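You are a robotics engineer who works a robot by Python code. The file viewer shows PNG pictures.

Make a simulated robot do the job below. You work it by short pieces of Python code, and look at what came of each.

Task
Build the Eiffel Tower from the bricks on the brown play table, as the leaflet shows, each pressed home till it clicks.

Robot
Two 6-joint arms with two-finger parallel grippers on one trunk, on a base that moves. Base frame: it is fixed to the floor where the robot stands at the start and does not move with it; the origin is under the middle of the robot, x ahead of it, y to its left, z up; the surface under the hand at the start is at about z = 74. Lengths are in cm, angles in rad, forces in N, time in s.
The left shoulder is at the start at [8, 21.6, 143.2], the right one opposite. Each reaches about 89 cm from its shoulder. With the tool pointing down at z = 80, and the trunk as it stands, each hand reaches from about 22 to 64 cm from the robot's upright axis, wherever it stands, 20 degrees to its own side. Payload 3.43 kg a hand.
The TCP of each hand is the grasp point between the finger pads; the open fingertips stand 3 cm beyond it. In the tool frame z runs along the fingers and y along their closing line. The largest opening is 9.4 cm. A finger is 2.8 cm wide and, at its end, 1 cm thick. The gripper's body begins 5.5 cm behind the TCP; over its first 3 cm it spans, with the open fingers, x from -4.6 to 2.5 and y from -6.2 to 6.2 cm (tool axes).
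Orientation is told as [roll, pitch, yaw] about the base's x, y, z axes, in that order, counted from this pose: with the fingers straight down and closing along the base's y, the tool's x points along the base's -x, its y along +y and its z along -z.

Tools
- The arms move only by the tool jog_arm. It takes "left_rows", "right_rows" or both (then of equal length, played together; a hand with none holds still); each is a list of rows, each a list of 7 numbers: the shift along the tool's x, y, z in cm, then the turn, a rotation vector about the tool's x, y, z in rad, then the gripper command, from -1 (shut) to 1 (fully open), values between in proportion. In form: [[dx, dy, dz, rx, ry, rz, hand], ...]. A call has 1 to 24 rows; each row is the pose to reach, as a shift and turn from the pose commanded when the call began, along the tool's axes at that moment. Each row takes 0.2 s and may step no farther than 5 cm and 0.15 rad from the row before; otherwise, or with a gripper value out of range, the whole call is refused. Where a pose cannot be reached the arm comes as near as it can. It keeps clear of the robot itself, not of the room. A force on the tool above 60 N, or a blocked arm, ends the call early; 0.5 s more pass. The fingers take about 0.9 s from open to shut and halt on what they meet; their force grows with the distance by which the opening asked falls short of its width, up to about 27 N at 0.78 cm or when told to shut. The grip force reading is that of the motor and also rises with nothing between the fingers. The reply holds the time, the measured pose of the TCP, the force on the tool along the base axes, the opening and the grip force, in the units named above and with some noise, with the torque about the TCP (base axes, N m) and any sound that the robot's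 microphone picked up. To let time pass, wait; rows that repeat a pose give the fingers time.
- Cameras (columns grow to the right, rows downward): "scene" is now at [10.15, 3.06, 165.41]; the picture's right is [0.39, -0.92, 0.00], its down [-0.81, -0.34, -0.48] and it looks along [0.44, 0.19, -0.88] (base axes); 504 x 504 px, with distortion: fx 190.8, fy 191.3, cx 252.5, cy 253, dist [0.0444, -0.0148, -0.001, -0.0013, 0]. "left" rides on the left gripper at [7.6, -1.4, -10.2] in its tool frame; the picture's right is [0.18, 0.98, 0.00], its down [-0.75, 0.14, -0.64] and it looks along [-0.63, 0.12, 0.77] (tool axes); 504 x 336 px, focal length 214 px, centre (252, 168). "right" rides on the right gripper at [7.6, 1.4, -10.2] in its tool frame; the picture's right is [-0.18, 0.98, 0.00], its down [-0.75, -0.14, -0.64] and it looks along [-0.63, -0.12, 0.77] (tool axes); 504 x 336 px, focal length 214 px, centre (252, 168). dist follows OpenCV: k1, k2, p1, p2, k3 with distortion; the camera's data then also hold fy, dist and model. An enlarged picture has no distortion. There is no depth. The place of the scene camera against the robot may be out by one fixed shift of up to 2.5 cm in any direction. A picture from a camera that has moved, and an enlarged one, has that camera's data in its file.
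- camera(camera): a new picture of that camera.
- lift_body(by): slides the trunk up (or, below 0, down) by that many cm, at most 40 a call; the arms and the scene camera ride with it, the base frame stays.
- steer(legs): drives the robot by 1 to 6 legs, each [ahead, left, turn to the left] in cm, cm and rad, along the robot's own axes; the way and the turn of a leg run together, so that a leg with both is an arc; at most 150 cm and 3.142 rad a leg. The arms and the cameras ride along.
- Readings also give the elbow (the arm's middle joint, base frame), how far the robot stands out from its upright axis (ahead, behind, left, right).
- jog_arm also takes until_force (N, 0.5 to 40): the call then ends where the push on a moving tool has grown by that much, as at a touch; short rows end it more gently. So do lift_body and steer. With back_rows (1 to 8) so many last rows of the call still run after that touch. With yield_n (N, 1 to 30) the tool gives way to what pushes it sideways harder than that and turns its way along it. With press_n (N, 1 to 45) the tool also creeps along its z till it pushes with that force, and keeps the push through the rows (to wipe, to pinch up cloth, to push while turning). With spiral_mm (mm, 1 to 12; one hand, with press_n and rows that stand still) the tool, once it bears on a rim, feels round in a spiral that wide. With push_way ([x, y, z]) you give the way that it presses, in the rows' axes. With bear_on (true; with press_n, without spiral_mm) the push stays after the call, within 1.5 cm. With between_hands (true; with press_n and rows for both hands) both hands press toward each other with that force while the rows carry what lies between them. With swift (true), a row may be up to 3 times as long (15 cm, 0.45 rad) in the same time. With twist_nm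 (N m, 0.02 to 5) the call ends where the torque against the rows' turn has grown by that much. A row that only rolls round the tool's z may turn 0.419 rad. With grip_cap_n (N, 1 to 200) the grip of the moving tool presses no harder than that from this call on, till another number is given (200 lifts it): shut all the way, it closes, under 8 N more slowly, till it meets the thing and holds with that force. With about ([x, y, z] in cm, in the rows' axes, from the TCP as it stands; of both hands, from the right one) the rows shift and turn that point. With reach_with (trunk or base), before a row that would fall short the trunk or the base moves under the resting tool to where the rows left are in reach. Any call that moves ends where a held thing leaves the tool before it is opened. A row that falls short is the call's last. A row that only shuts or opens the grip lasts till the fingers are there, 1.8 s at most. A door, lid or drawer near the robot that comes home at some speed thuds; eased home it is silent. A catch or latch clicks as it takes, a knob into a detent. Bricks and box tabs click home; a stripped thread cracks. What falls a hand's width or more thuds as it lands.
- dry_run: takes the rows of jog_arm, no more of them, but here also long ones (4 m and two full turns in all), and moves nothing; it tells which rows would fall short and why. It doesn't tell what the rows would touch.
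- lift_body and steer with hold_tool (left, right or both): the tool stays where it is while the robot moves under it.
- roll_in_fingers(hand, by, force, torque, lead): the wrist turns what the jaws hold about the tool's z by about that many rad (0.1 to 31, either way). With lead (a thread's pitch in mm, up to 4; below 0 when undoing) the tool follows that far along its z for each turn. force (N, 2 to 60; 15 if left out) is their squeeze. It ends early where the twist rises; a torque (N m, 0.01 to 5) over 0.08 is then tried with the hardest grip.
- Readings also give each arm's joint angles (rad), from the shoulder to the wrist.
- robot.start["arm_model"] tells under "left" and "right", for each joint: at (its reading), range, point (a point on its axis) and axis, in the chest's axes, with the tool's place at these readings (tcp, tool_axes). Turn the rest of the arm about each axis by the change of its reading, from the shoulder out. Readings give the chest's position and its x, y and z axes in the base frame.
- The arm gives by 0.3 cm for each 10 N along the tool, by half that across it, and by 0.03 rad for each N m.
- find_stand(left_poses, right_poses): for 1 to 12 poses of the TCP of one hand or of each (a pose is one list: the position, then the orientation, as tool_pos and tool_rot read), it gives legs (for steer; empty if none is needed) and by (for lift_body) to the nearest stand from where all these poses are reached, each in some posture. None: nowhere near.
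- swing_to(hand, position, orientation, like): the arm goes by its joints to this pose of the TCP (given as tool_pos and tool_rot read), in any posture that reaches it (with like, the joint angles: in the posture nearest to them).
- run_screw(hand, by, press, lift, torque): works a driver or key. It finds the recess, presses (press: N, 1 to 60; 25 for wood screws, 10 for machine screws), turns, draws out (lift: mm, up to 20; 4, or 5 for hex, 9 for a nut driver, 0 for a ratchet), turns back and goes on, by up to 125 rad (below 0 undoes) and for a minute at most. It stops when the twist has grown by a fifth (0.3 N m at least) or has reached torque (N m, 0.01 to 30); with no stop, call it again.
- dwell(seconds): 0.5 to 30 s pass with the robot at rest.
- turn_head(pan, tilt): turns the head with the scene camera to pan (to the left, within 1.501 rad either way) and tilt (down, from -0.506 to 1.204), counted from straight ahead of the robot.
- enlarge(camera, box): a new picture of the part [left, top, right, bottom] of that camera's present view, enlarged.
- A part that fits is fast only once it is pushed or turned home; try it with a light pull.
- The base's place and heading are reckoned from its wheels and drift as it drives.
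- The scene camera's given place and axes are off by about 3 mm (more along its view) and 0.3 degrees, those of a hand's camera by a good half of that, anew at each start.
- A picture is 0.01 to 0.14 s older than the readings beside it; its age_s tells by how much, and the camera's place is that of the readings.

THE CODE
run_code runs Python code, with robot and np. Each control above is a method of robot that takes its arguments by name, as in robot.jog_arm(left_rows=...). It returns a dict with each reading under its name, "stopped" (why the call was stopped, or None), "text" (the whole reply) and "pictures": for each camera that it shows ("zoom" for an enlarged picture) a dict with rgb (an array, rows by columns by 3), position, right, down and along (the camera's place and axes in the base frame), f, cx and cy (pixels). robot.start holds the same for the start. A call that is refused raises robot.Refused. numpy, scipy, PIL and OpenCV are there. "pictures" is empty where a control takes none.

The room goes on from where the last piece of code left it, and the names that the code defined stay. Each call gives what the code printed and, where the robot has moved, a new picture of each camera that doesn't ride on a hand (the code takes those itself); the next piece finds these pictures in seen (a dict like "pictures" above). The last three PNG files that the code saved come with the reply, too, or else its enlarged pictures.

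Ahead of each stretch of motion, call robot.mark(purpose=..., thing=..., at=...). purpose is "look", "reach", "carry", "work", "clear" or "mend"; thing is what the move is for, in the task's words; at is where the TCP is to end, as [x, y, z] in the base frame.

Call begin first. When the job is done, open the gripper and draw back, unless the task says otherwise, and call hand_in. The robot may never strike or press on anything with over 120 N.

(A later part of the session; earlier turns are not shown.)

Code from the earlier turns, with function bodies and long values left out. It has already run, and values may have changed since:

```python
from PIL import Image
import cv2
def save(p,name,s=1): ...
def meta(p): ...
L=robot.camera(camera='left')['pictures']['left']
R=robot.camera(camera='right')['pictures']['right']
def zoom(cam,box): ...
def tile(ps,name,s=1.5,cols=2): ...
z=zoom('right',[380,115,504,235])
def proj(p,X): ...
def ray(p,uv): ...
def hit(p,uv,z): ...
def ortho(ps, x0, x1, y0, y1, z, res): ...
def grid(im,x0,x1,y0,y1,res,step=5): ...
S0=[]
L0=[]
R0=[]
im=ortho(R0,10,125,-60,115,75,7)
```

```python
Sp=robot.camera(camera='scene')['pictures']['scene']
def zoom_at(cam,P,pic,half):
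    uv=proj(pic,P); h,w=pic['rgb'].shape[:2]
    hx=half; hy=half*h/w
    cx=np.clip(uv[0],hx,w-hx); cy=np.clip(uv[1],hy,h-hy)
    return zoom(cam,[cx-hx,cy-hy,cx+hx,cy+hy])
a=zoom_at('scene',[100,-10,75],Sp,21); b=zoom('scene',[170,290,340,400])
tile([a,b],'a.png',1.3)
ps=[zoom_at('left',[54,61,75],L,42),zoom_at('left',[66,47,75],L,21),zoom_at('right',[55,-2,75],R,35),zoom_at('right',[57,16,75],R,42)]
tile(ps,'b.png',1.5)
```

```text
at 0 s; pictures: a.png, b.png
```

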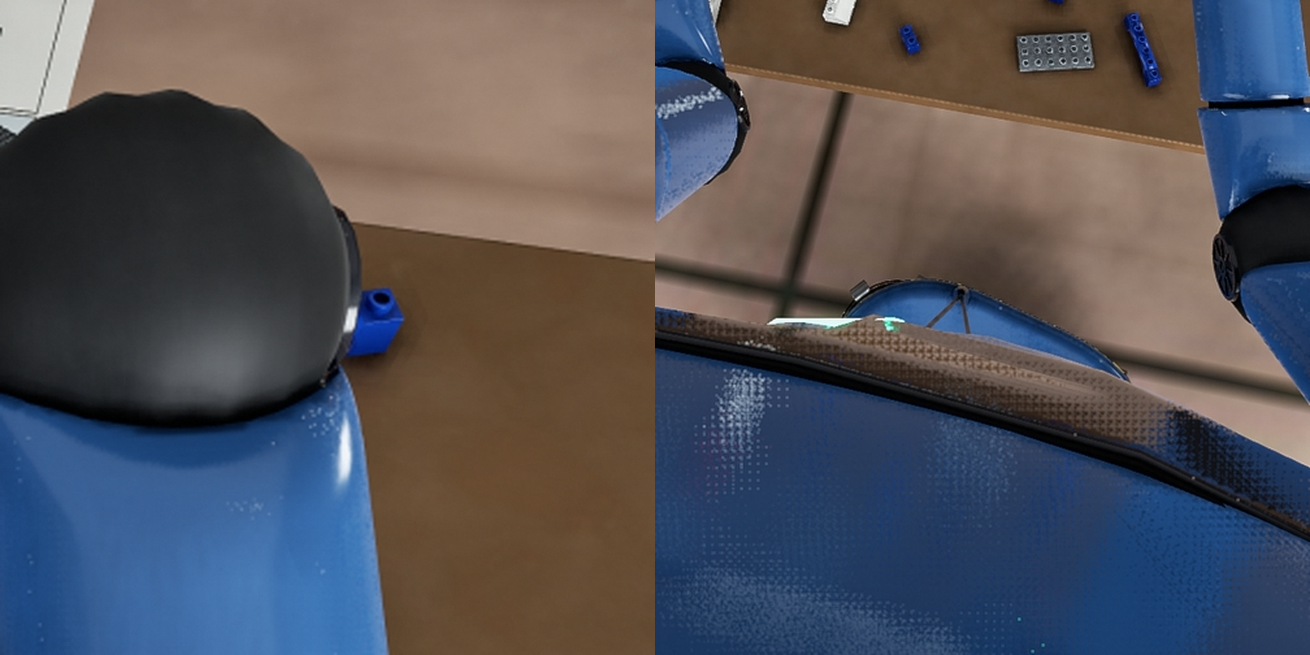

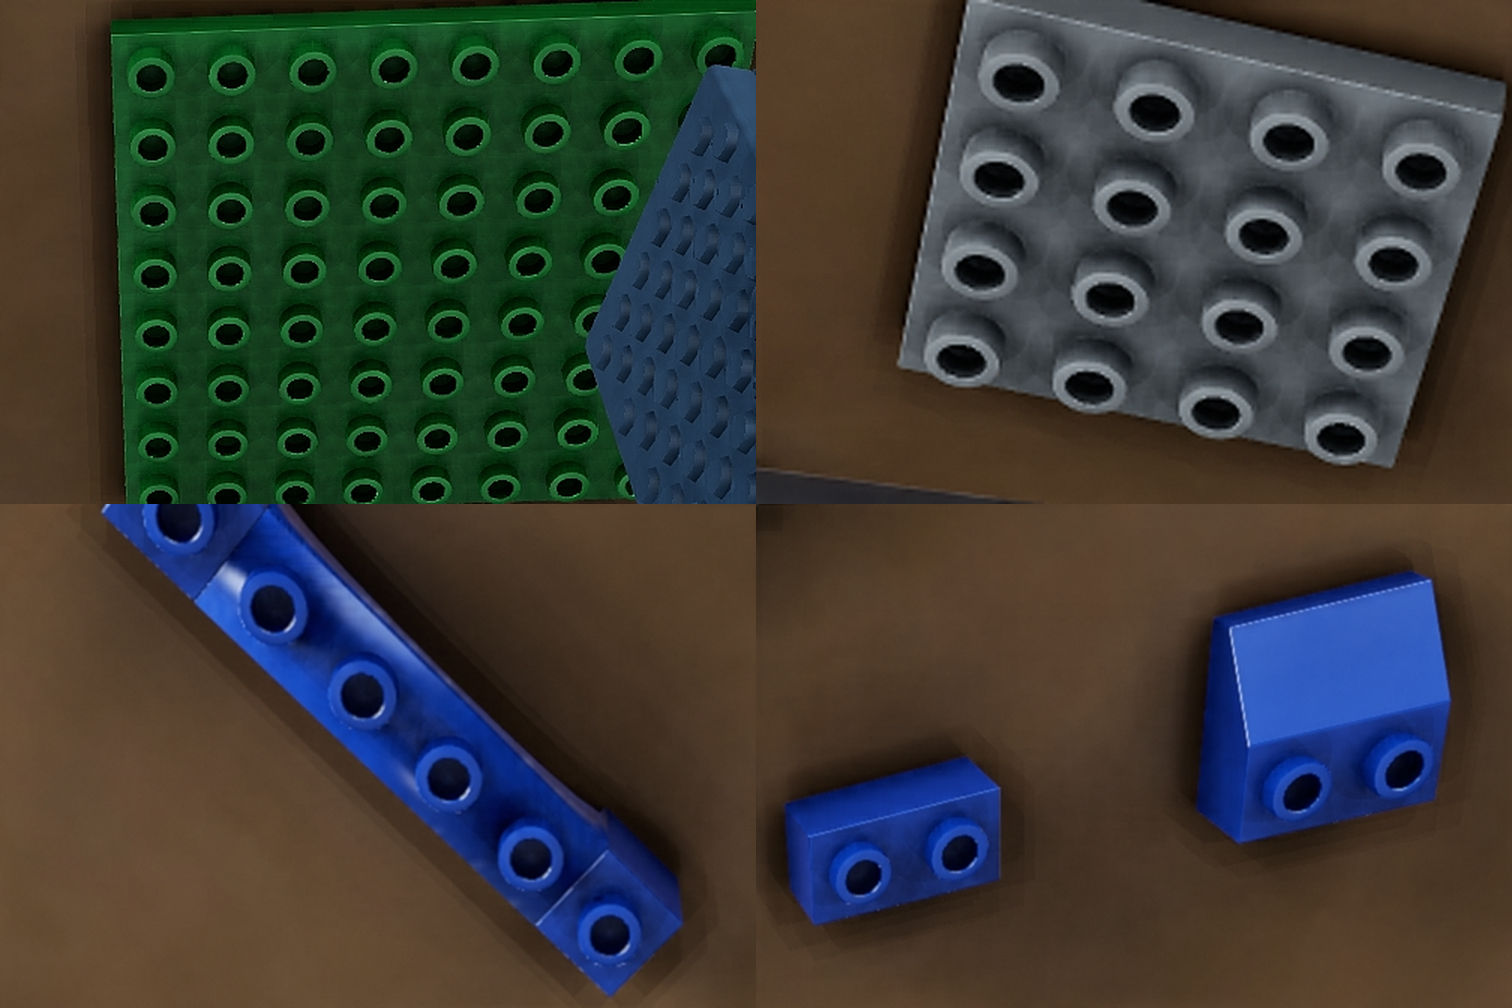

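```python
from scipy import ndimage, optimize
from scipy.spatial.transform import Rotation as Rot
def lum(im):
    return im.astype(np.float32).max(2) if False else im.astype(np.float32)@np.array([.333,.333,.333],np.float32)
def ring_t(res,ri=0.31,ro=0.47):
    n=int(np.ceil(ro*res))+1; a=np.arange(-n,n+1)/res; r=np.hypot(*np.meshgrid(a,a))
    t=np.clip((r-ri)*res+0.5,0,1); m=(r<=ro-0.02).astype(np.float32)
    return t.astype(np.float32),m,n
def studs(ps,c,half,z,res=40,thr=0.6,ret_im=False):
    if isinstance(ps,dict): ps=[ps]
    x0,x1,y0,y1=c[0]-half,c[0]+half,c[1]-half,c[1]+half
    im=ortho(ps,x0,x1,y0,y1,z,res); g=np.log(lum(im)+15)
    t,m,n=ring_t(res)
    t0=(t-(t*m).sum()/m.sum())*m; t0/=np.sqrt((t0**2).sum())
    num=cv2.filter2D(g,-1,t0); s1=cv2.filter2D(g,-1,m); s2=cv2.filter2D(g*g,-1,m)
    var=np.maximum(s2-s1*s1/m.sum(),0)+m.sum()*0.05**2
    sc=num/np.sqrt(var)
    mx=ndimage.maximum_filter(sc,int(res*0.9)); out=[]
    for r,cc in zip(*np.where((sc==mx)&(sc>thr))):
        if r<1 or cc<1 or r>=sc.shape[0]-1 or cc>=sc.shape[1]-1: continue
        dr=0.5*(sc[r-1,cc]-sc[r+1,cc])/(sc[r-1,cc]-2*sc[r,cc]+sc[r+1,cc]); dc=0.5*(sc[r,cc-1]-sc[r,cc+1])/(sc[r,cc-1]-2*sc[r,cc]+sc[r,cc+1])
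        out.append([x1-(r+dr)/res,y1-(cc+dc)/res,z,sc[r,cc]])
    out=np.array(out).reshape(-1,4)
    if ret_im:
        for o in out: cv2.circle(im,(int(round((y1-o[1])*res*16)),int(round((x1-o[0])*res*16))),int(0.47*res*16),(255,255,0),1,cv2.LINE_AA,4)
        return out,im
    return out
ims=[]
for nm,ps,c,h,z in [('Lgreen',L0,(54.5,62),8.5,75.1),('Sgreen',S0,(54.5,62),8.5,75.1),('L44',L0,(66,47),4.5,75.1),('S44',S0,(66,47),4.5,75.1),('R36',R0,(65.5,29),6,75.1),('S36',S0,(65.5,29),6,75.1),
     ('L12',L0,(55,29),3,76.4),('R12',R0,(55,29),3,76.4),('S12',S0,(55,29),3,76.4),('Lsl',L0,(58,19),3,76.4),('Rsl',R0,(58,19),3,76.4),('Ssl',S0,(58,19),3,76.4)]:
    o,im=studs(ps,c,h,z,ret_im=True); ims.append(cv2.resize(im,(340,340),interpolation=cv2.INTER_AREA))
    if len(o)>1:
        D=np.linalg.norm(o[:,None,:2]-o[None,:,:2],axis=2); d=D[(D>1.3)&(D<1.9)]
        print(nm,len(o),o[:,:2].mean(0).round(2),'pitch',d.mean().round(3) if len(d) else None,'score',o[:,3].min().round(2),o[:,3].max().round(2))
tile(ims,'a.png',1,4)
```

```text
Lgreen 56 [55.02 61.32] pitch 1.603 score 0.74 0.92
Sgreen 46 [55.93 61.28] pitch 1.621 score 0.62 0.9
L44 16 [66.08 47.65] pitch 1.602 score 0.83 0.9
S44 20 [65.81 47.66] pitch 1.671 score 0.62 0.86
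R36 28 [65.33 29.57] pitch 1.653 score 0.61 0.84
S36 21 [65.66 29.38] pitch 1.672 score 0.62 0.87
L12 2 [54.67 28.81] pitch 1.602 score 0.87 0.89
R12 3 [54.59 28.61] pitch 1.586 score 0.71 0.85
S12 3 [54.66 28.53] pitch 1.632 score 0.63 0.89
Lsl 2 [57.76 19.18] pitch 1.601 score 0.9 0.92
Rsl 2 [57.59 19.05] pitch 1.598 score 0.85 0.87
Ssl 2 [57.83 18.69] pitch 1.666 score 0.88 0.9
at 0 s; pictures: a.png
```

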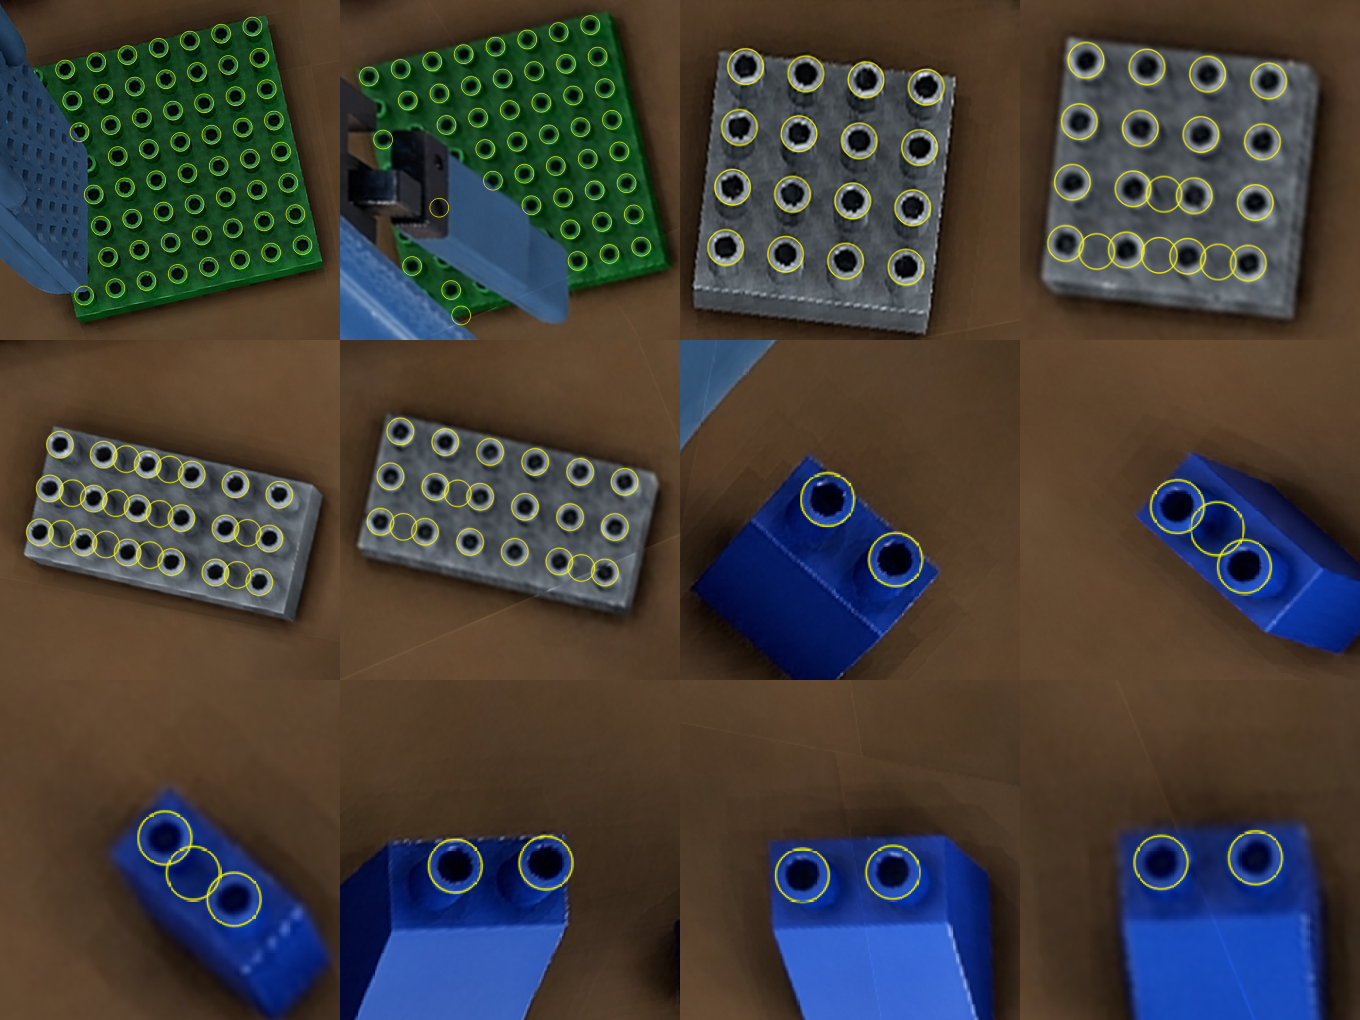

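```python
AM=robot.start['arm_model']
def fk(hand,q,full=False):
    m=AM[hand]; P=np.array(m['point']); A=np.array(m['axis']); 
    Rm=np.eye(3); t=np.zeros(3); pts=[]
    for i in range(7):
        pts.append(Rm@P[i]+t)
        if np.linalg.norm(A[i])<.5: continue
        Ri=Rot.from_rotvec(A[i]/np.linalg.norm(A[i])*(q[i]-m['at'][i])).as_matrix()
        t=Rm@(P[i]-Ri@P[i])+t; Rm=Rm@Ri
    p=Rm@np.array(m['tcp'])+t; Rt=Rm@np.array(m['tool_axes']).T
    return (p,Rt,pts) if full else (p,Rt)
# planar envelope for tool straight down
env=[]
for q2 in np.linspace(-1.15,2.16,166):
    for q4 in np.linspace(0.035,2.565,127):
        if abs(q2+q4)>2.007: continue
        p,Rt,pts=fk('left',[0,q2,0,q4,0,-(q2+q4),0],True); env.append([p[0]-7.97,p[2],pts[3][2]])
env=np.array(env)
for dz in range(-75,-15,5):
    m=np.abs(env[:,1]-dz)<0.4
    if m.any(): print('tcp z rel chest',dz,'r from shoulder',env[m,0].min().round(1),env[m,0].max().round(1),'elbow min',env[m,2].min().round(1))
# table edges
for uv in [(128,267),(405,314),(389,211),(165,184)]: print(uv,hit(Sp,uv,74).round(1))
print('base front',[hit(Sp,(250,333),z).round(1) for z in (20,30,40)])
for hand,pos in (('right',[101,-8,78]),('left',[85,55,78]),('left',[81,68,78])):
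    r=robot.find_stand(**{hand+'_poses':[pos+[0,0,0.2]]}); print(hand,pos,r['text'] if isinstance(r,dict) and 'text' in r else r)
a=zoom('scene',[228,155,328,245]); save(a,'a.png',2); LEAF=a
b=zoom('scene',[320,260,420,360]); c=zoom('scene',[110,230,210,330]); tile([b,c],'b.png',1)
```

```text
tcp z rel chest -75 r from shoulder -41.8 41.8 elbow min -36.4
tcp z rel chest -70 r from shoulder -47.5 47.5 elbow min -36.4
tcp z rel chest -65 r from shoulder -52.2 52.2 elbow min -36.4
tcp z rel chest -60 r from shoulder -56.1 56.0 elbow min -36.4
tcp z rel chest -55 r from shoulder -59.3 59.3 elbow min -36.4
tcp z rel chest -50 r from shoulder -61.5 61.8 elbow min -36.4
tcp z rel chest -45 r from shoulder 10.2 64.0 elbow min -34.6
tcp z rel chest -40 r from shoulder 52.1 65.7 elbow min -29.3
tcp z rel chest -35 r from shoulder 57.5 66.9 elbow min -24.4
tcp z rel chest -30 r from shoulder 61.5 67.7 elbow min -19.1
tcp z rel chest -25 r from shoulder 63.8 68.3 elbow min -14.6
tcp z rel chest -20 r from shoulder 65.8 68.4 elbow min -9.1
(128, 267) [23.5 78.7 74. ]
(405, 314) [ 54.6 -53.8  74. ]
(389, 211) [115.9 -42.2  74. ]
(165, 184) [81.8 97.4 74. ]
base front [array([24.2, 10.9, 20. ]), array([23.2, 10.4, 30. ]), array([22.2,  9.9, 40. ])]
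right [101, -8, 78] legs: [[30.0, 0.0, 0.0], [0.0, 0.0, 0.262]]
by: -30.0
left [85, 55, 78] legs: [[22.5, 15.0, 0.0], [0.0, 0.0, -0.524]]
by: -20.0
left [81, 68, 78] legs: [[15.0, 45.0, 0.0], [0.0, 0.0, -0.524]]
by: -20.0
at 0 s; pictures: scene, a.png, b.png
```

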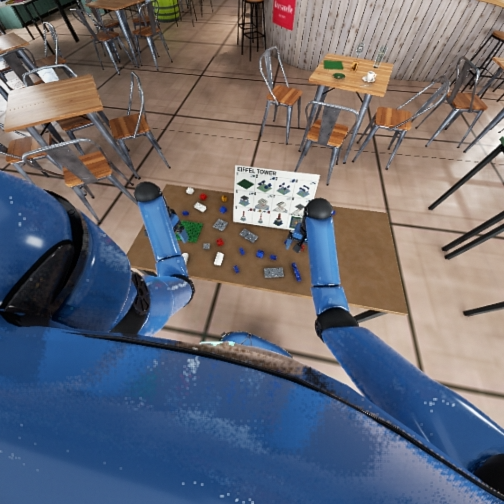

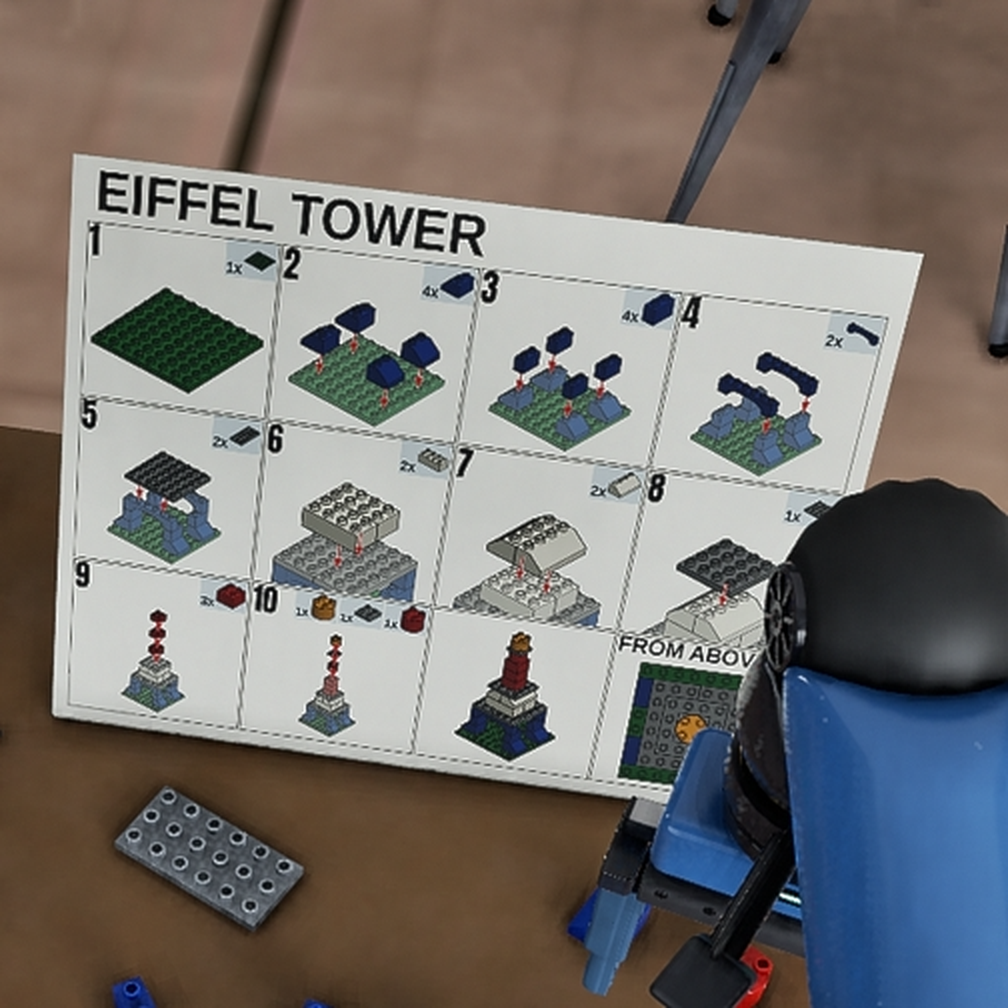

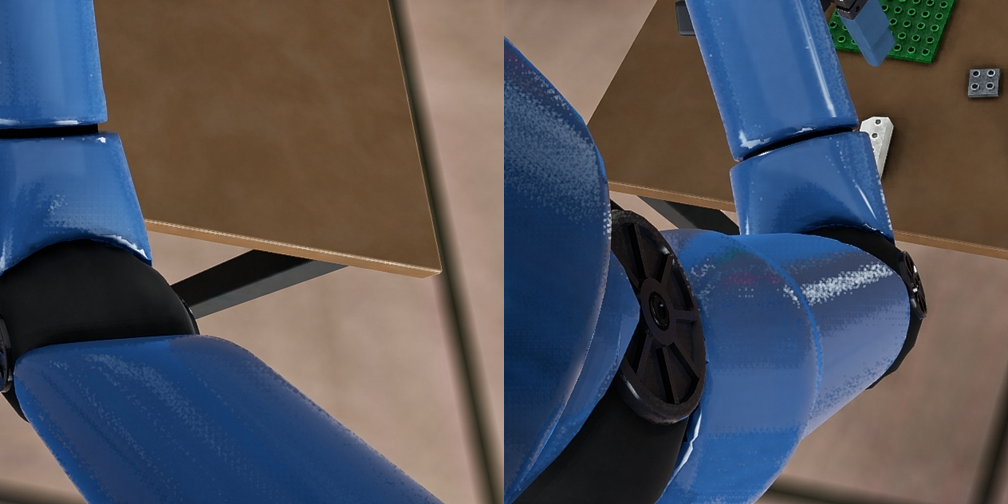

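```python
TH=0.211
U=np.array([np.cos(TH),np.sin(TH),0]); V=np.array([-np.sin(TH),np.cos(TH),0])
def uv_(P): P=np.asarray(P,float); return np.array([P[:2]@U[:2],P[:2]@V[:2]]+list(P[2:]))
def xy_(u,v,z=0): return u*U+v*V+np.array([0,0,z])
BL=hit(LEAF,(53/2,716/2),74.4)
def res(x):
    th,lean,W,H=x; e1=np.array([np.sin(th),-np.cos(th),0]); e2=np.array([np.cos(th)*np.sin(lean),np.sin(th)*np.sin(lean),np.cos(lean)])
    b=proj(LEAF,BL+e1*25)*2; 
    return np.r_[proj(LEAF,BL+H*e2)*2-(74,154),proj(LEAF,BL+H*e2+W*e1)*2-(923,253), b[1]-(716+(b[0]-53)*(797-716)/(630-53))]
s=optimize.least_squares(res,[0.2,0.3,42,30]); print(s.x,s.fun.round(1))
th,lean,W,H=s.x; e1=np.array([np.sin(th),-np.cos(th),0]); e2=np.array([np.cos(th)*np.sin(lean),np.sin(th)*np.sin(lean),np.cos(lean)])
LEAFC=[BL,BL+W*e1,BL+W*e1+H*e2,BL+H*e2]
for c in LEAFC: print(c.round(1),uv_(c).round(1))
for uv in [(128,267),(405,314),(389,211),(165,184)]: print(uv_(hit(Sp,uv,74)).round(1))
o=studs(L0,(54.5,62),8.5,75.1,thr=0.7)
def fit_rigid(M,Q,w=None):
    M=np.asarray(M)[:,:2];Q=np.asarray(Q)[:,:2]; w=np.ones(len(M)) if w is None else w
    mc=(M*w[:,None]).sum(0)/w.sum(); qc=(Q*w[:,None]).sum(0)/w.sum(); a=M-mc;b=Q-qc
    th=np.arctan2((w*(a[:,0]*b[:,1]-a[:,1]*b[:,0])).sum(),(w*(a*b).sum(1)).sum())
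    R2=np.array([[np.cos(th),-np.sin(th)],[np.sin(th),np.cos(th)]]); t=qc-R2@mc
    return np.array([t[0],t[1],th])
def app(pose,M):
    M=np.asarray(M,float); th=pose[2]; R2=np.array([[np.cos(th),-np.sin(th)],[np.sin(th),np.cos(th)]]); O=M.copy(); O[...,:2]=M[...,:2]@R2.T+pose[:2]; return O
def gridM(nx,ny): return np.array([[(i-(nx-1)/2)*1.6,(j-(ny-1)/2)*1.6] for i in range(nx) for j in range(ny)])
def icp(M,Q,pose,tol=(0.8,0.5,0.3,0.15)):
    pose=np.array(pose,float)
    for t in tol:
        D=np.linalg.norm(app(pose,M)[:,None,:2]-Q[None,:,:2],axis=2); j=D.argmin(1); m=D.min(1)<t
        pose=fit_rigid(M[m],Q[j[m]])
    D=np.linalg.norm(app(pose,M)[:,None,:2]-Q[None,:,:2],axis=2).min(1)
    return pose,int(m.sum()),float(np.sqrt((D[m]**2).mean()))
GP,n,e=icp(gridM(8,8),o,[54.8,62,0.21]); print(GP,n,e,uv_(GP[:2]))
```

```text
[ 0.23050525  0.52671111 42.63965937 30.57882716] [-0.   0.2  0.  -0.2  0.3]
[71.3 41.7 74.4] [78.5 25.9 74.4]
[81.1  0.2 74.4] [ 79.3 -16.8  74.4]
[ 96.    3.7 100.8] [ 94.7 -16.5 100.8]
[ 86.3  45.3 100.8] [ 93.9  26.2 100.8]
[39.5 72.1 74. ]
[ 42.2 -64.   74. ]
[104.5 -65.6  74. ]
[100.3  78.1  74. ]
[54.96150726 62.10125815  0.22557542] 56 0.010164083404959823 [66.7489216  49.21295571]
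at 0 s; pictures: none, as the robot has not moved
```

```python
TH=0.228
U=np.array([np.cos(TH),np.sin(TH),0]); V=np.array([-np.sin(TH),np.cos(TH),0])
for uv in [(128,267),(405,314),(389,211),(165,184)]: print(uv_(hit(Sp,uv,74)).round(1))
for u in (90,95,100,105,110,115,125):
    P=xy_(u,-20,78)
    r=robot.find_stand(right_poses=[P.tolist()+[0,0,0.2]]); print(u,r.get('legs'),r.get('by'), uv_(r['legs'][0][:2]).round(1) if r.get('legs') else '')
for z in (88,98):
  for u in (95,100,105):
    P=xy_(u,-20,z)
    r=robot.find_stand(right_poses=[P.tolist()+[0,0,0.2]]); print(z,u,r.get('legs'),r.get('by'), uv_(r['legs'][0][:2]).round(1) if r.get('legs') else '')
```

```text
[40.7 71.4 74. ]
[ 41.1 -64.7  74. ]
[103.4 -67.3  74. ]
[101.7  76.4  74. ]
90 [[30.0, -7.5, 0.0], [0.0, 0.0, 0.524]] -20.0 [ 27.5 -14.1]
95 [[30.0, 0.0, 0.0], [0.0, 0.0, 0.262]] -30.0 [29.2 -6.8]
100 [[22.5, 7.5, 0.0], [0.0, 0.0, 1.047]] -30.0 [23.6  2.2]
105 [[120.0, 52.5, 0.0], [0.0, 0.0, -0.262]] 0.0 [128.8  24. ]
110 [[120.0, 52.5, 0.0], [0.0, 0.0, -0.262]] 0.0 [128.8  24. ]
115 [[120.0, 67.5, 0.0]] -10.0 [132.2  38.6]
125 [[120.0, 37.5, 0.0]] 0.0 [125.4   9.4]
88 95 [[30.0, 0.0, 0.0], [0.0, 0.0, 0.262]] -20.0 [29.2 -6.8]
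88 100 [[22.5, 7.5, 0.0], [0.0, 0.0, 1.047]] -20.0 [23.6  2.2]
88 105 [[120.0, 52.5, 0.0], [0.0, 0.0, -0.262]] 0.0 [128.8  24. ]
98 95 [[30.0, 0.0, 0.0], [0.0, 0.0, 0.262]] -10.0 [29.2 -6.8]
98 100 [[22.5, 7.5, 0.0], [0.0, 0.0, 1.047]] -10.0 [23.6  2.2]
98 105 [[112.5, 75.0, 0.0], [0.0, 0.0, -0.262]] 0.0 [126.5  47.6]
at 0 s; pictures: scene
```

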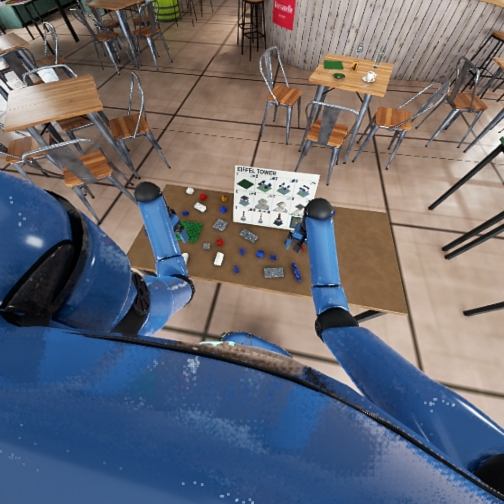

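```python
R0m=np.diag([-1.,1,-1])
def rpy2R(rpy): return Rot.from_euler('xyz',rpy).as_matrix()@R0m
def R2rpy(Rm): return Rot.from_matrix(Rm@R0m).as_euler('xyz')
rs=[robot.camera(camera='left') for _ in range(4)]
print(rs[0].keys())
for r in rs: print(r.get('left_tool_pos'),r.get('left_tool_rot'),meta(r['pictures']['left']))
def plane_view(ps,O,ea,eb,a0,a1,b0,b1,res):
    A,B=np.meshgrid(np.arange(a0,a1,1/res),np.arange(b0,b1,1/res)); P=O+A[...,None]*ea+B[...,None]*eb
    out=np.zeros(A.shape+(3,),np.uint8)
    for p in ps:
        uv=proj(p,P).astype(np.float32)-0.5; h,w=p['rgb'].shape[:2]
        m=(uv[...,0]>=0)&(uv[...,0]<=w-1)&(uv[...,1]>=0)&(uv[...,1]<=h-1)
        im=cv2.remap(np.ascontiguousarray(p['rgb']),uv[...,0],uv[...,1],cv2.INTER_CUBIC); out[m]=im[m]
    for a in range(int(np.ceil(a0)),int(a1)+1):
        for b in range(int(np.ceil(b0)),int(b1)+1):
            cv2.drawMarker(out,(int((a-a0)*res),int((b-b0)*res)),(255,0,0) if a==0 and b==0 else (255,255,0),cv2.MARKER_CROSS,7,1)
    return out
ims=[]
for hand,ps in (('left',L0),('right',R0)):
    P=np.array(robot.start[hand+'_tool_pos']); Rm=rpy2R(robot.start[hand+'_tool_rot'])
    for sgn in (-1,1):
        ims.append(plane_view(ps,P+sgn*4.7*Rm[:,1],Rm[:,0],Rm[:,2],-2.5,2.5,-3,4,65))
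tile(ims,'a.png',1,4)
tile([zoom('left',[125,85,215,145]),zoom('left',[290,115,380,175]),zoom('right',[130,115,220,175]),zoom('right',[290,90,380,150])],'b.png',1.2)
```

```text
dict_keys(['stopped', 'text', 'taken', 'pictures'])
None None {'position': [32.24, 50.44, 109.03], 'right': [-0.1833, 0.983, -0.0005], 'down': [0.7547, 0.1411, 0.6407], 'along': [0.6299, 0.117, -0.7678], 'f': 214.4, 'cx': 252.0, 'cy': 168.0, 'age_s': 0.107}
None None {'position': [32.24, 50.44, 109.03], 'right': [-0.1833, 0.983, -0.0005], 'down': [0.7547, 0.1411, 0.6407], 'along': [0.6299, 0.117, -0.7678], 'f': 214.4, 'cx': 252.0, 'cy': 168.0, 'age_s': 0.107}
None None {'position': [32.24, 50.44, 109.03], 'right': [-0.1833, 0.983, -0.0005], 'down': [0.7547, 0.1411, 0.6407], 'along': [0.6299, 0.117, -0.7678], 'f': 214.4, 'cx': 252.0, 'cy': 168.0, 'age_s': 0.107}
None None {'position': [32.24, 50.44, 109.03], 'right': [-0.1833, 0.983, -0.0005], 'down': [0.7547, 0.1411, 0.6407], 'along': [0.6299, 0.117, -0.7678], 'f': 214.4, 'cx': 252.0, 'cy': 168.0, 'age_s': 0.107}
at 0 s; pictures: a.png, b.png
```

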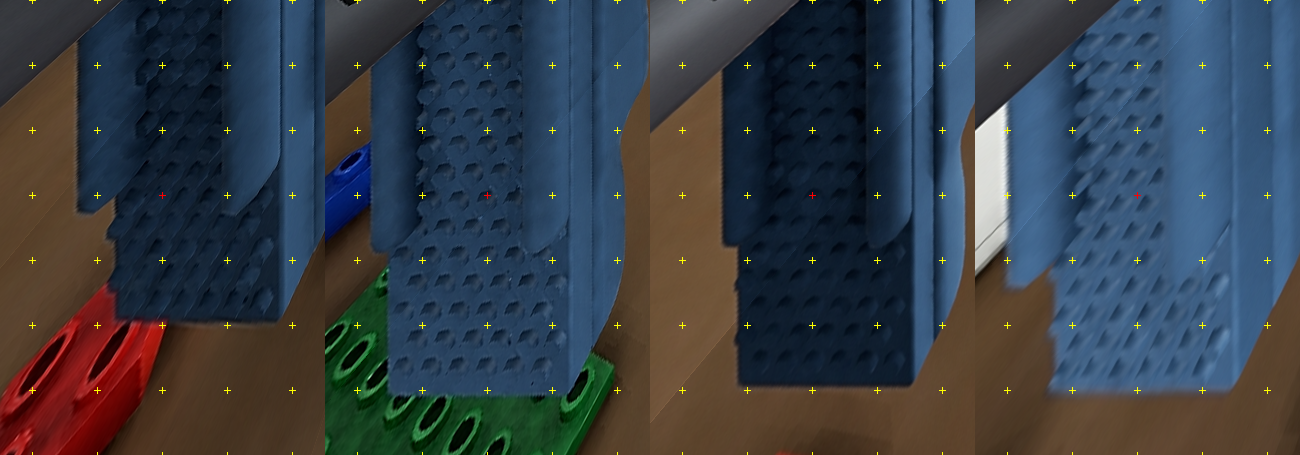

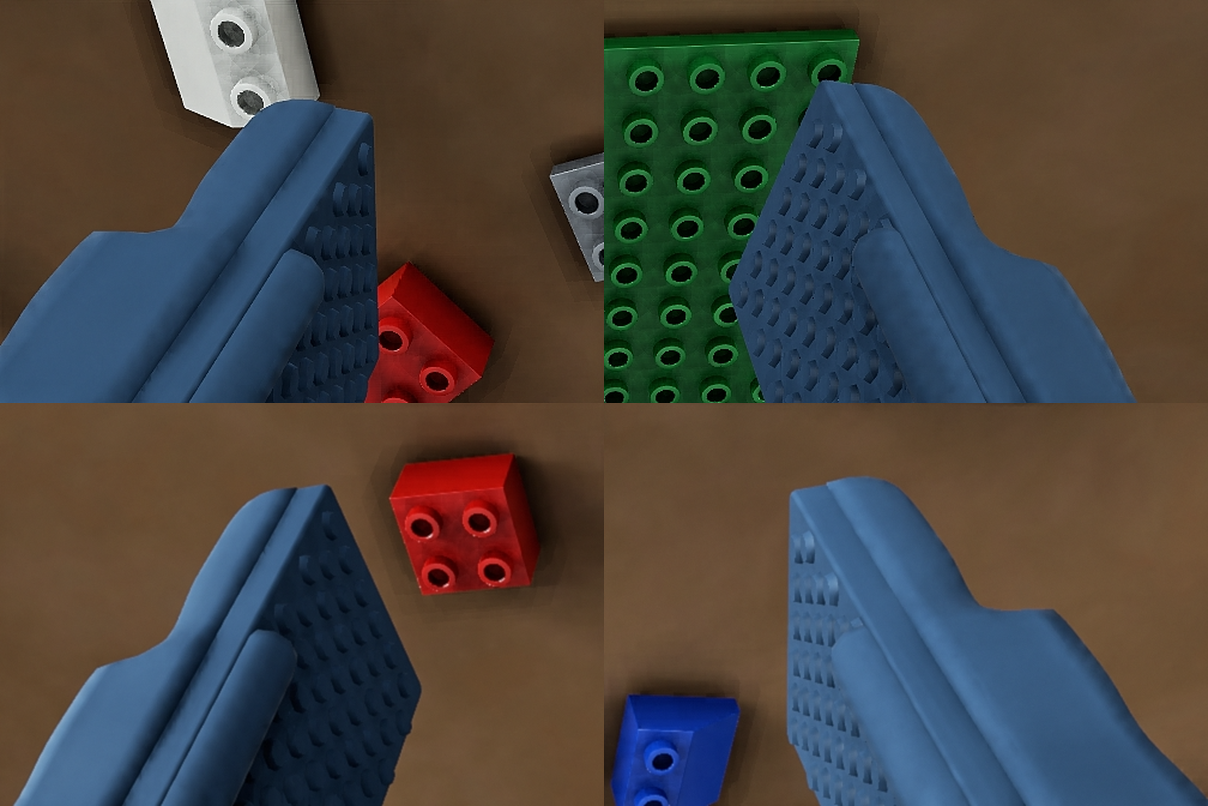

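```python
ST=dict(robot.start); GRIP={'left':1.0,'right':1.0}; LOG=[]
def upd(r):
    for k,v in r.items():
        if k!='pictures': ST[k]=v
    return r
def pose(h): return np.array(ST[h+'_tool_pos'],float),rpy2R(ST[h+'_tool_rot'])
def yaw_of(h): return float(ST[h+'_tool_rot'][2])
def wrap(a): return (a+np.pi)%(2*np.pi)-np.pi
def g_of(w): return float(np.clip(w/9.4*2-1,-1,1))
def yaw_unwrapped(h):
    q=ST[h+'_joint angles']; y=(q[0]+q[6])*(1 if h=='left' else -1)+ST['robot x, y, heading'][2]
    return y+wrap(yaw_of(h)-y)
def chaikin(P,n=4,rad=4.0):
    # round the corners of a polyline (columns 0..2 position, the rest follow)
    out=[P[0]]
    for i in range(1,len(P)-1):
        a,b,c=P[i-1],P[i],P[i+1]
        la=np.linalg.norm((a-b)[:3])+1e-9; lc=np.linalg.norm((c-b)[:3])+1e-9
        fa=min(0.5 if i>1 else 0.6,rad/la); fc=min(0.5 if i<len(P)-2 else 0.6,rad/lc)
        p0=b+(a-b)*fa; p2=b+(c-b)*fc
        for t in np.linspace(0,1,9): out.append((1-t)**2*p0+2*t*(1-t)*b+t*t*p2)
    out.append(P[-1]); return np.array(out)
def plan(h,wps,n=None,vmax=4.2,wmax=0.135,rad=4.0,start=None):
    # wps: [x,y,z,yaw (unwrapped),grip]; returns absolute samples
    if start is None: start=np.r_[pose(h)[0],yaw_unwrapped(h),GRIP[h]]
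    P=chaikin(np.array([start]+[np.array(w,float) for w in wps]),rad=rad)
    d=np.diff(P,axis=0); c=np.maximum(np.maximum(np.linalg.norm(d[:,:3],axis=1)/vmax,np.abs(d[:,3])/wmax),1e-6)
    s=np.r_[0,np.cumsum(c)]; S=s[-1]
    m=int(np.ceil(S+2)) if n is None else n
    k=np.arange(1,m+1); v=np.minimum(np.minimum(k,m+1-k),3).astype(float); 
    u=np.cumsum(v)/v.sum()*S
    return np.stack([np.interp(u,s,P[:,j]) for j in range(5)],1)
def to_rows(h,A,level=True):
    p,Rm=pose(h); rows=[]; y0=yaw_unwrapped(h); rp=np.array(ST[h+'_tool_rot'][:2]); m=len(A)
    for i,a in enumerate(A):
        f=(1-(i+1)/m) if level else 1.0
        Rt=rpy2R([rp[0]*f,rp[1]*f,a[3]])
        rv=Rot.from_matrix(Rm.T@Rt).as_rotvec()
        dy=a[3]-y0
        if abs(dy)>2.5 and np.sign(rv[2])!=np.sign(-dy): rv=rv*(1-2*np.pi/np.linalg.norm(rv))
        rows.append([float(x) for x in np.r_[Rm.T@(a[:3]-p),rv,np.clip(a[4],-1,1)]])
    return rows
def brief(r,h):
    print('%s pos %s rot %s F %s open %s gf %s q %s chest %.1f t %s stopped %s'%(h,r[h+'_tool_pos'],r[h+'_tool_rot'],r[h+'_force'],r[h+'_opening'],r[h+'_gripper_force'],np.round(r[h+'_joint angles'],2).tolist(),r['chest position'][2],r['clock'],r['stopped']))
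KNOWN=set(robot.start.keys())
def extra(r):
    for l in r['text'].split('\n'):
        if l.split(':')[0] not in KNOWN: print('   >>',l)
def play(level=True,**kw):
    A={h:kw.pop(h) for h in ('left','right') if h in kw}
    n=max(len(a) for a in A.values())
    for h in A:
        if len(A[h])<n: A[h]=np.r_[A[h],np.repeat(A[h][-1:],n-len(A[h]),0)]
    parts=int(np.ceil(n/24)); 
    for idx in np.array_split(np.arange(n),parts):
        r=upd(robot.jog_arm(**{h+'_rows':to_rows(h,A[h][idx],level) for h in A},**kw))
        for h in A: GRIP[h]=float(A[h][idx[-1]][4])
        if r['stopped']: break
    for h in A: brief(r,h)
    extra(r); return r
def dry(h,A):
    idx=np.unique(np.linspace(0,len(A)-1,min(len(A),24)).round().astype(int))
    r=robot.dry_run(**{h+'_rows':to_rows(h,A[idx])}); return r['text']
A=plan('right',[[52,-25,99,0,g_of(6)]]); print(len(A)); print(dry('right',A))
robot.mark(purpose='reach',thing='blue slope brick at the far right',at=[52,-25,99])
r=play(right=A); print(r['text']); print(r['pictures'].keys())
Sp=robot.camera(camera='scene')['pictures']['scene']
S1=[zoom('scene',[bx-5,by-5,bx+55,by+55]) for bx in (280,330) for by in (190,240)]
im=ortho(S1,50,115,-40,25,76.4,15); Image.fromarray(grid(im,50,115,-40,25,15)).save('a.png')
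```

```text
9
every row is in reach
right pos [51.64, -24.85, 98.91] rot [-0.002, -0.002, 0.002] F [-0.4, 0.2, 0.1] open 6.05 gf 0.0 q [0.07, 0.28, 0.0, 1.73, 0.0, -2.01, -0.08] chest 143.2 t 3.0 stopped None
   >> right joints allow a turn about the tool's z of: [2.967, -2.793]
clock: 3.0
left_tool_pos: [39.88, 51.93, 98.72]
left_tool_rot: [0.0, -0.001, 0.0]
left_force: [-0.1, -0.5, -1.2]
left_torque: [0.0, -0.03, -0.03]
left_opening: 9.38
left_gripper_force: 0.1
left_joint angles: [0.761, 0.279, 0.0, 1.724, 0.0, -2.004, -0.761]
left_elbow: [17.62, 30.86, 109.3]
right_tool_pos: [51.64, -24.85, 98.91]
right_tool_rot: [-0.002, -0.002, 0.002]
right_force: [-0.4, 0.2, 0.1]
right_torque: [0.0, 0.03, 0.01]
right_opening: 6.05
right_gripper_force: 0.0
right_joint angles: [0.073, 0.276, 0.0, 1.733, 0.0, -2.007, -0.075]
right_elbow: [21.45, -22.64, 109.21]
right joints allow a turn about the tool's z of: [2.967, -2.793]
trunk travel left (down, up): [-76.3, 7.7]
robot x, y, heading: [0.02, 0.32, -0.004]
stands out: [56.3, 33.2, 58.1, 30.4]
chest position: [-0.04, -0.05, 143.15]
chest axes: [[1.0, 0.0, -0.0002], [0.0, 1.0, -0.0001], [0.0002, 0.0001, 1.0]]
head pan, tilt: [0.405, 1.066]
dict_keys([])
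at 3 s; pictures: scene, a.png
```

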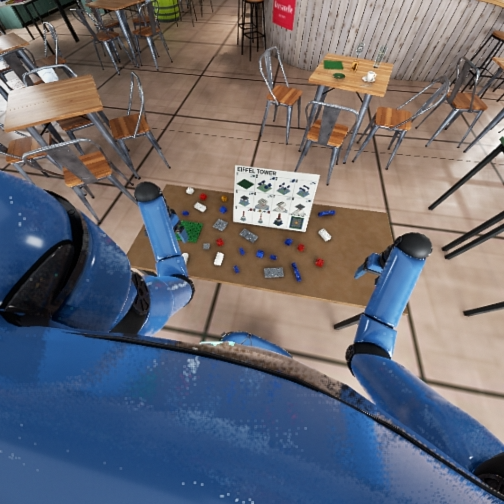

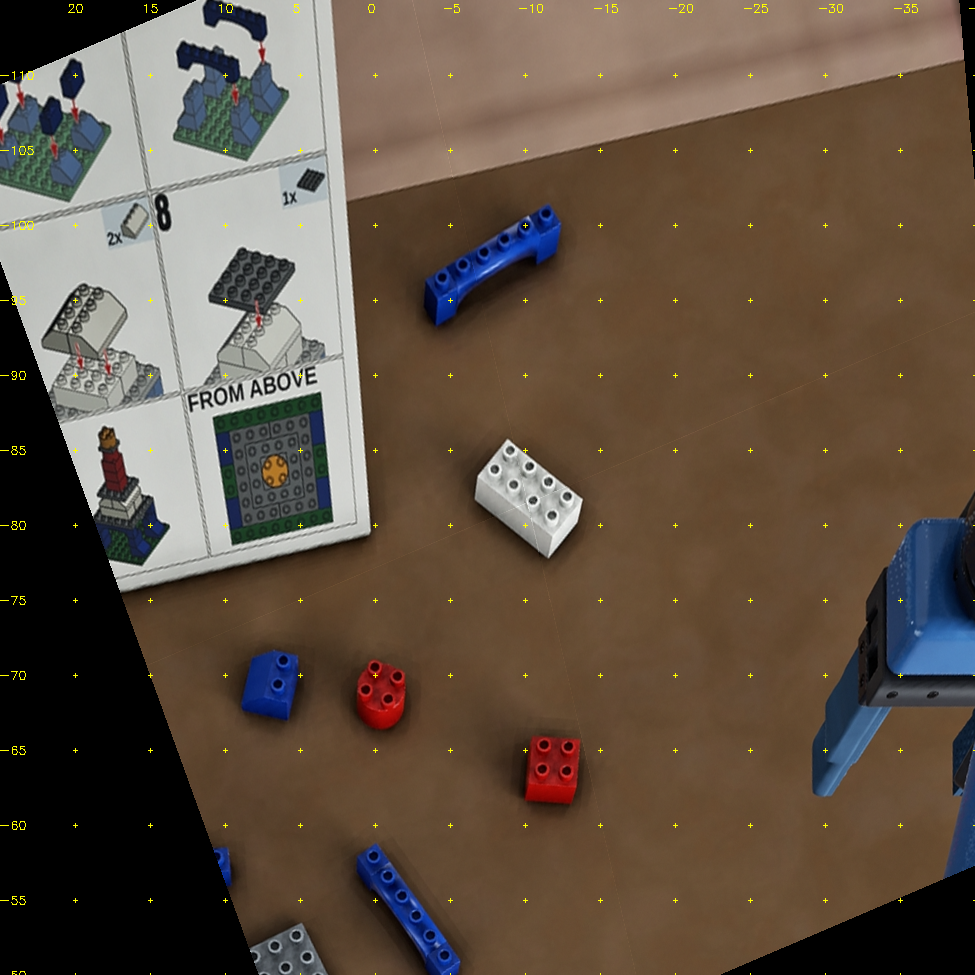

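```python
a=ortho(S0,40,90,55,100,75,14); b=ortho(L0,40,90,55,100,75,14)
tile([grid(a,40,90,55,100,14),grid(b,40,90,55,100,14)],'a.png',1)
z=zoom('scene',[228,160,328,235]); save(z,'b.png',2)
```

```text
at 3 s; pictures: a.png, b.png
```

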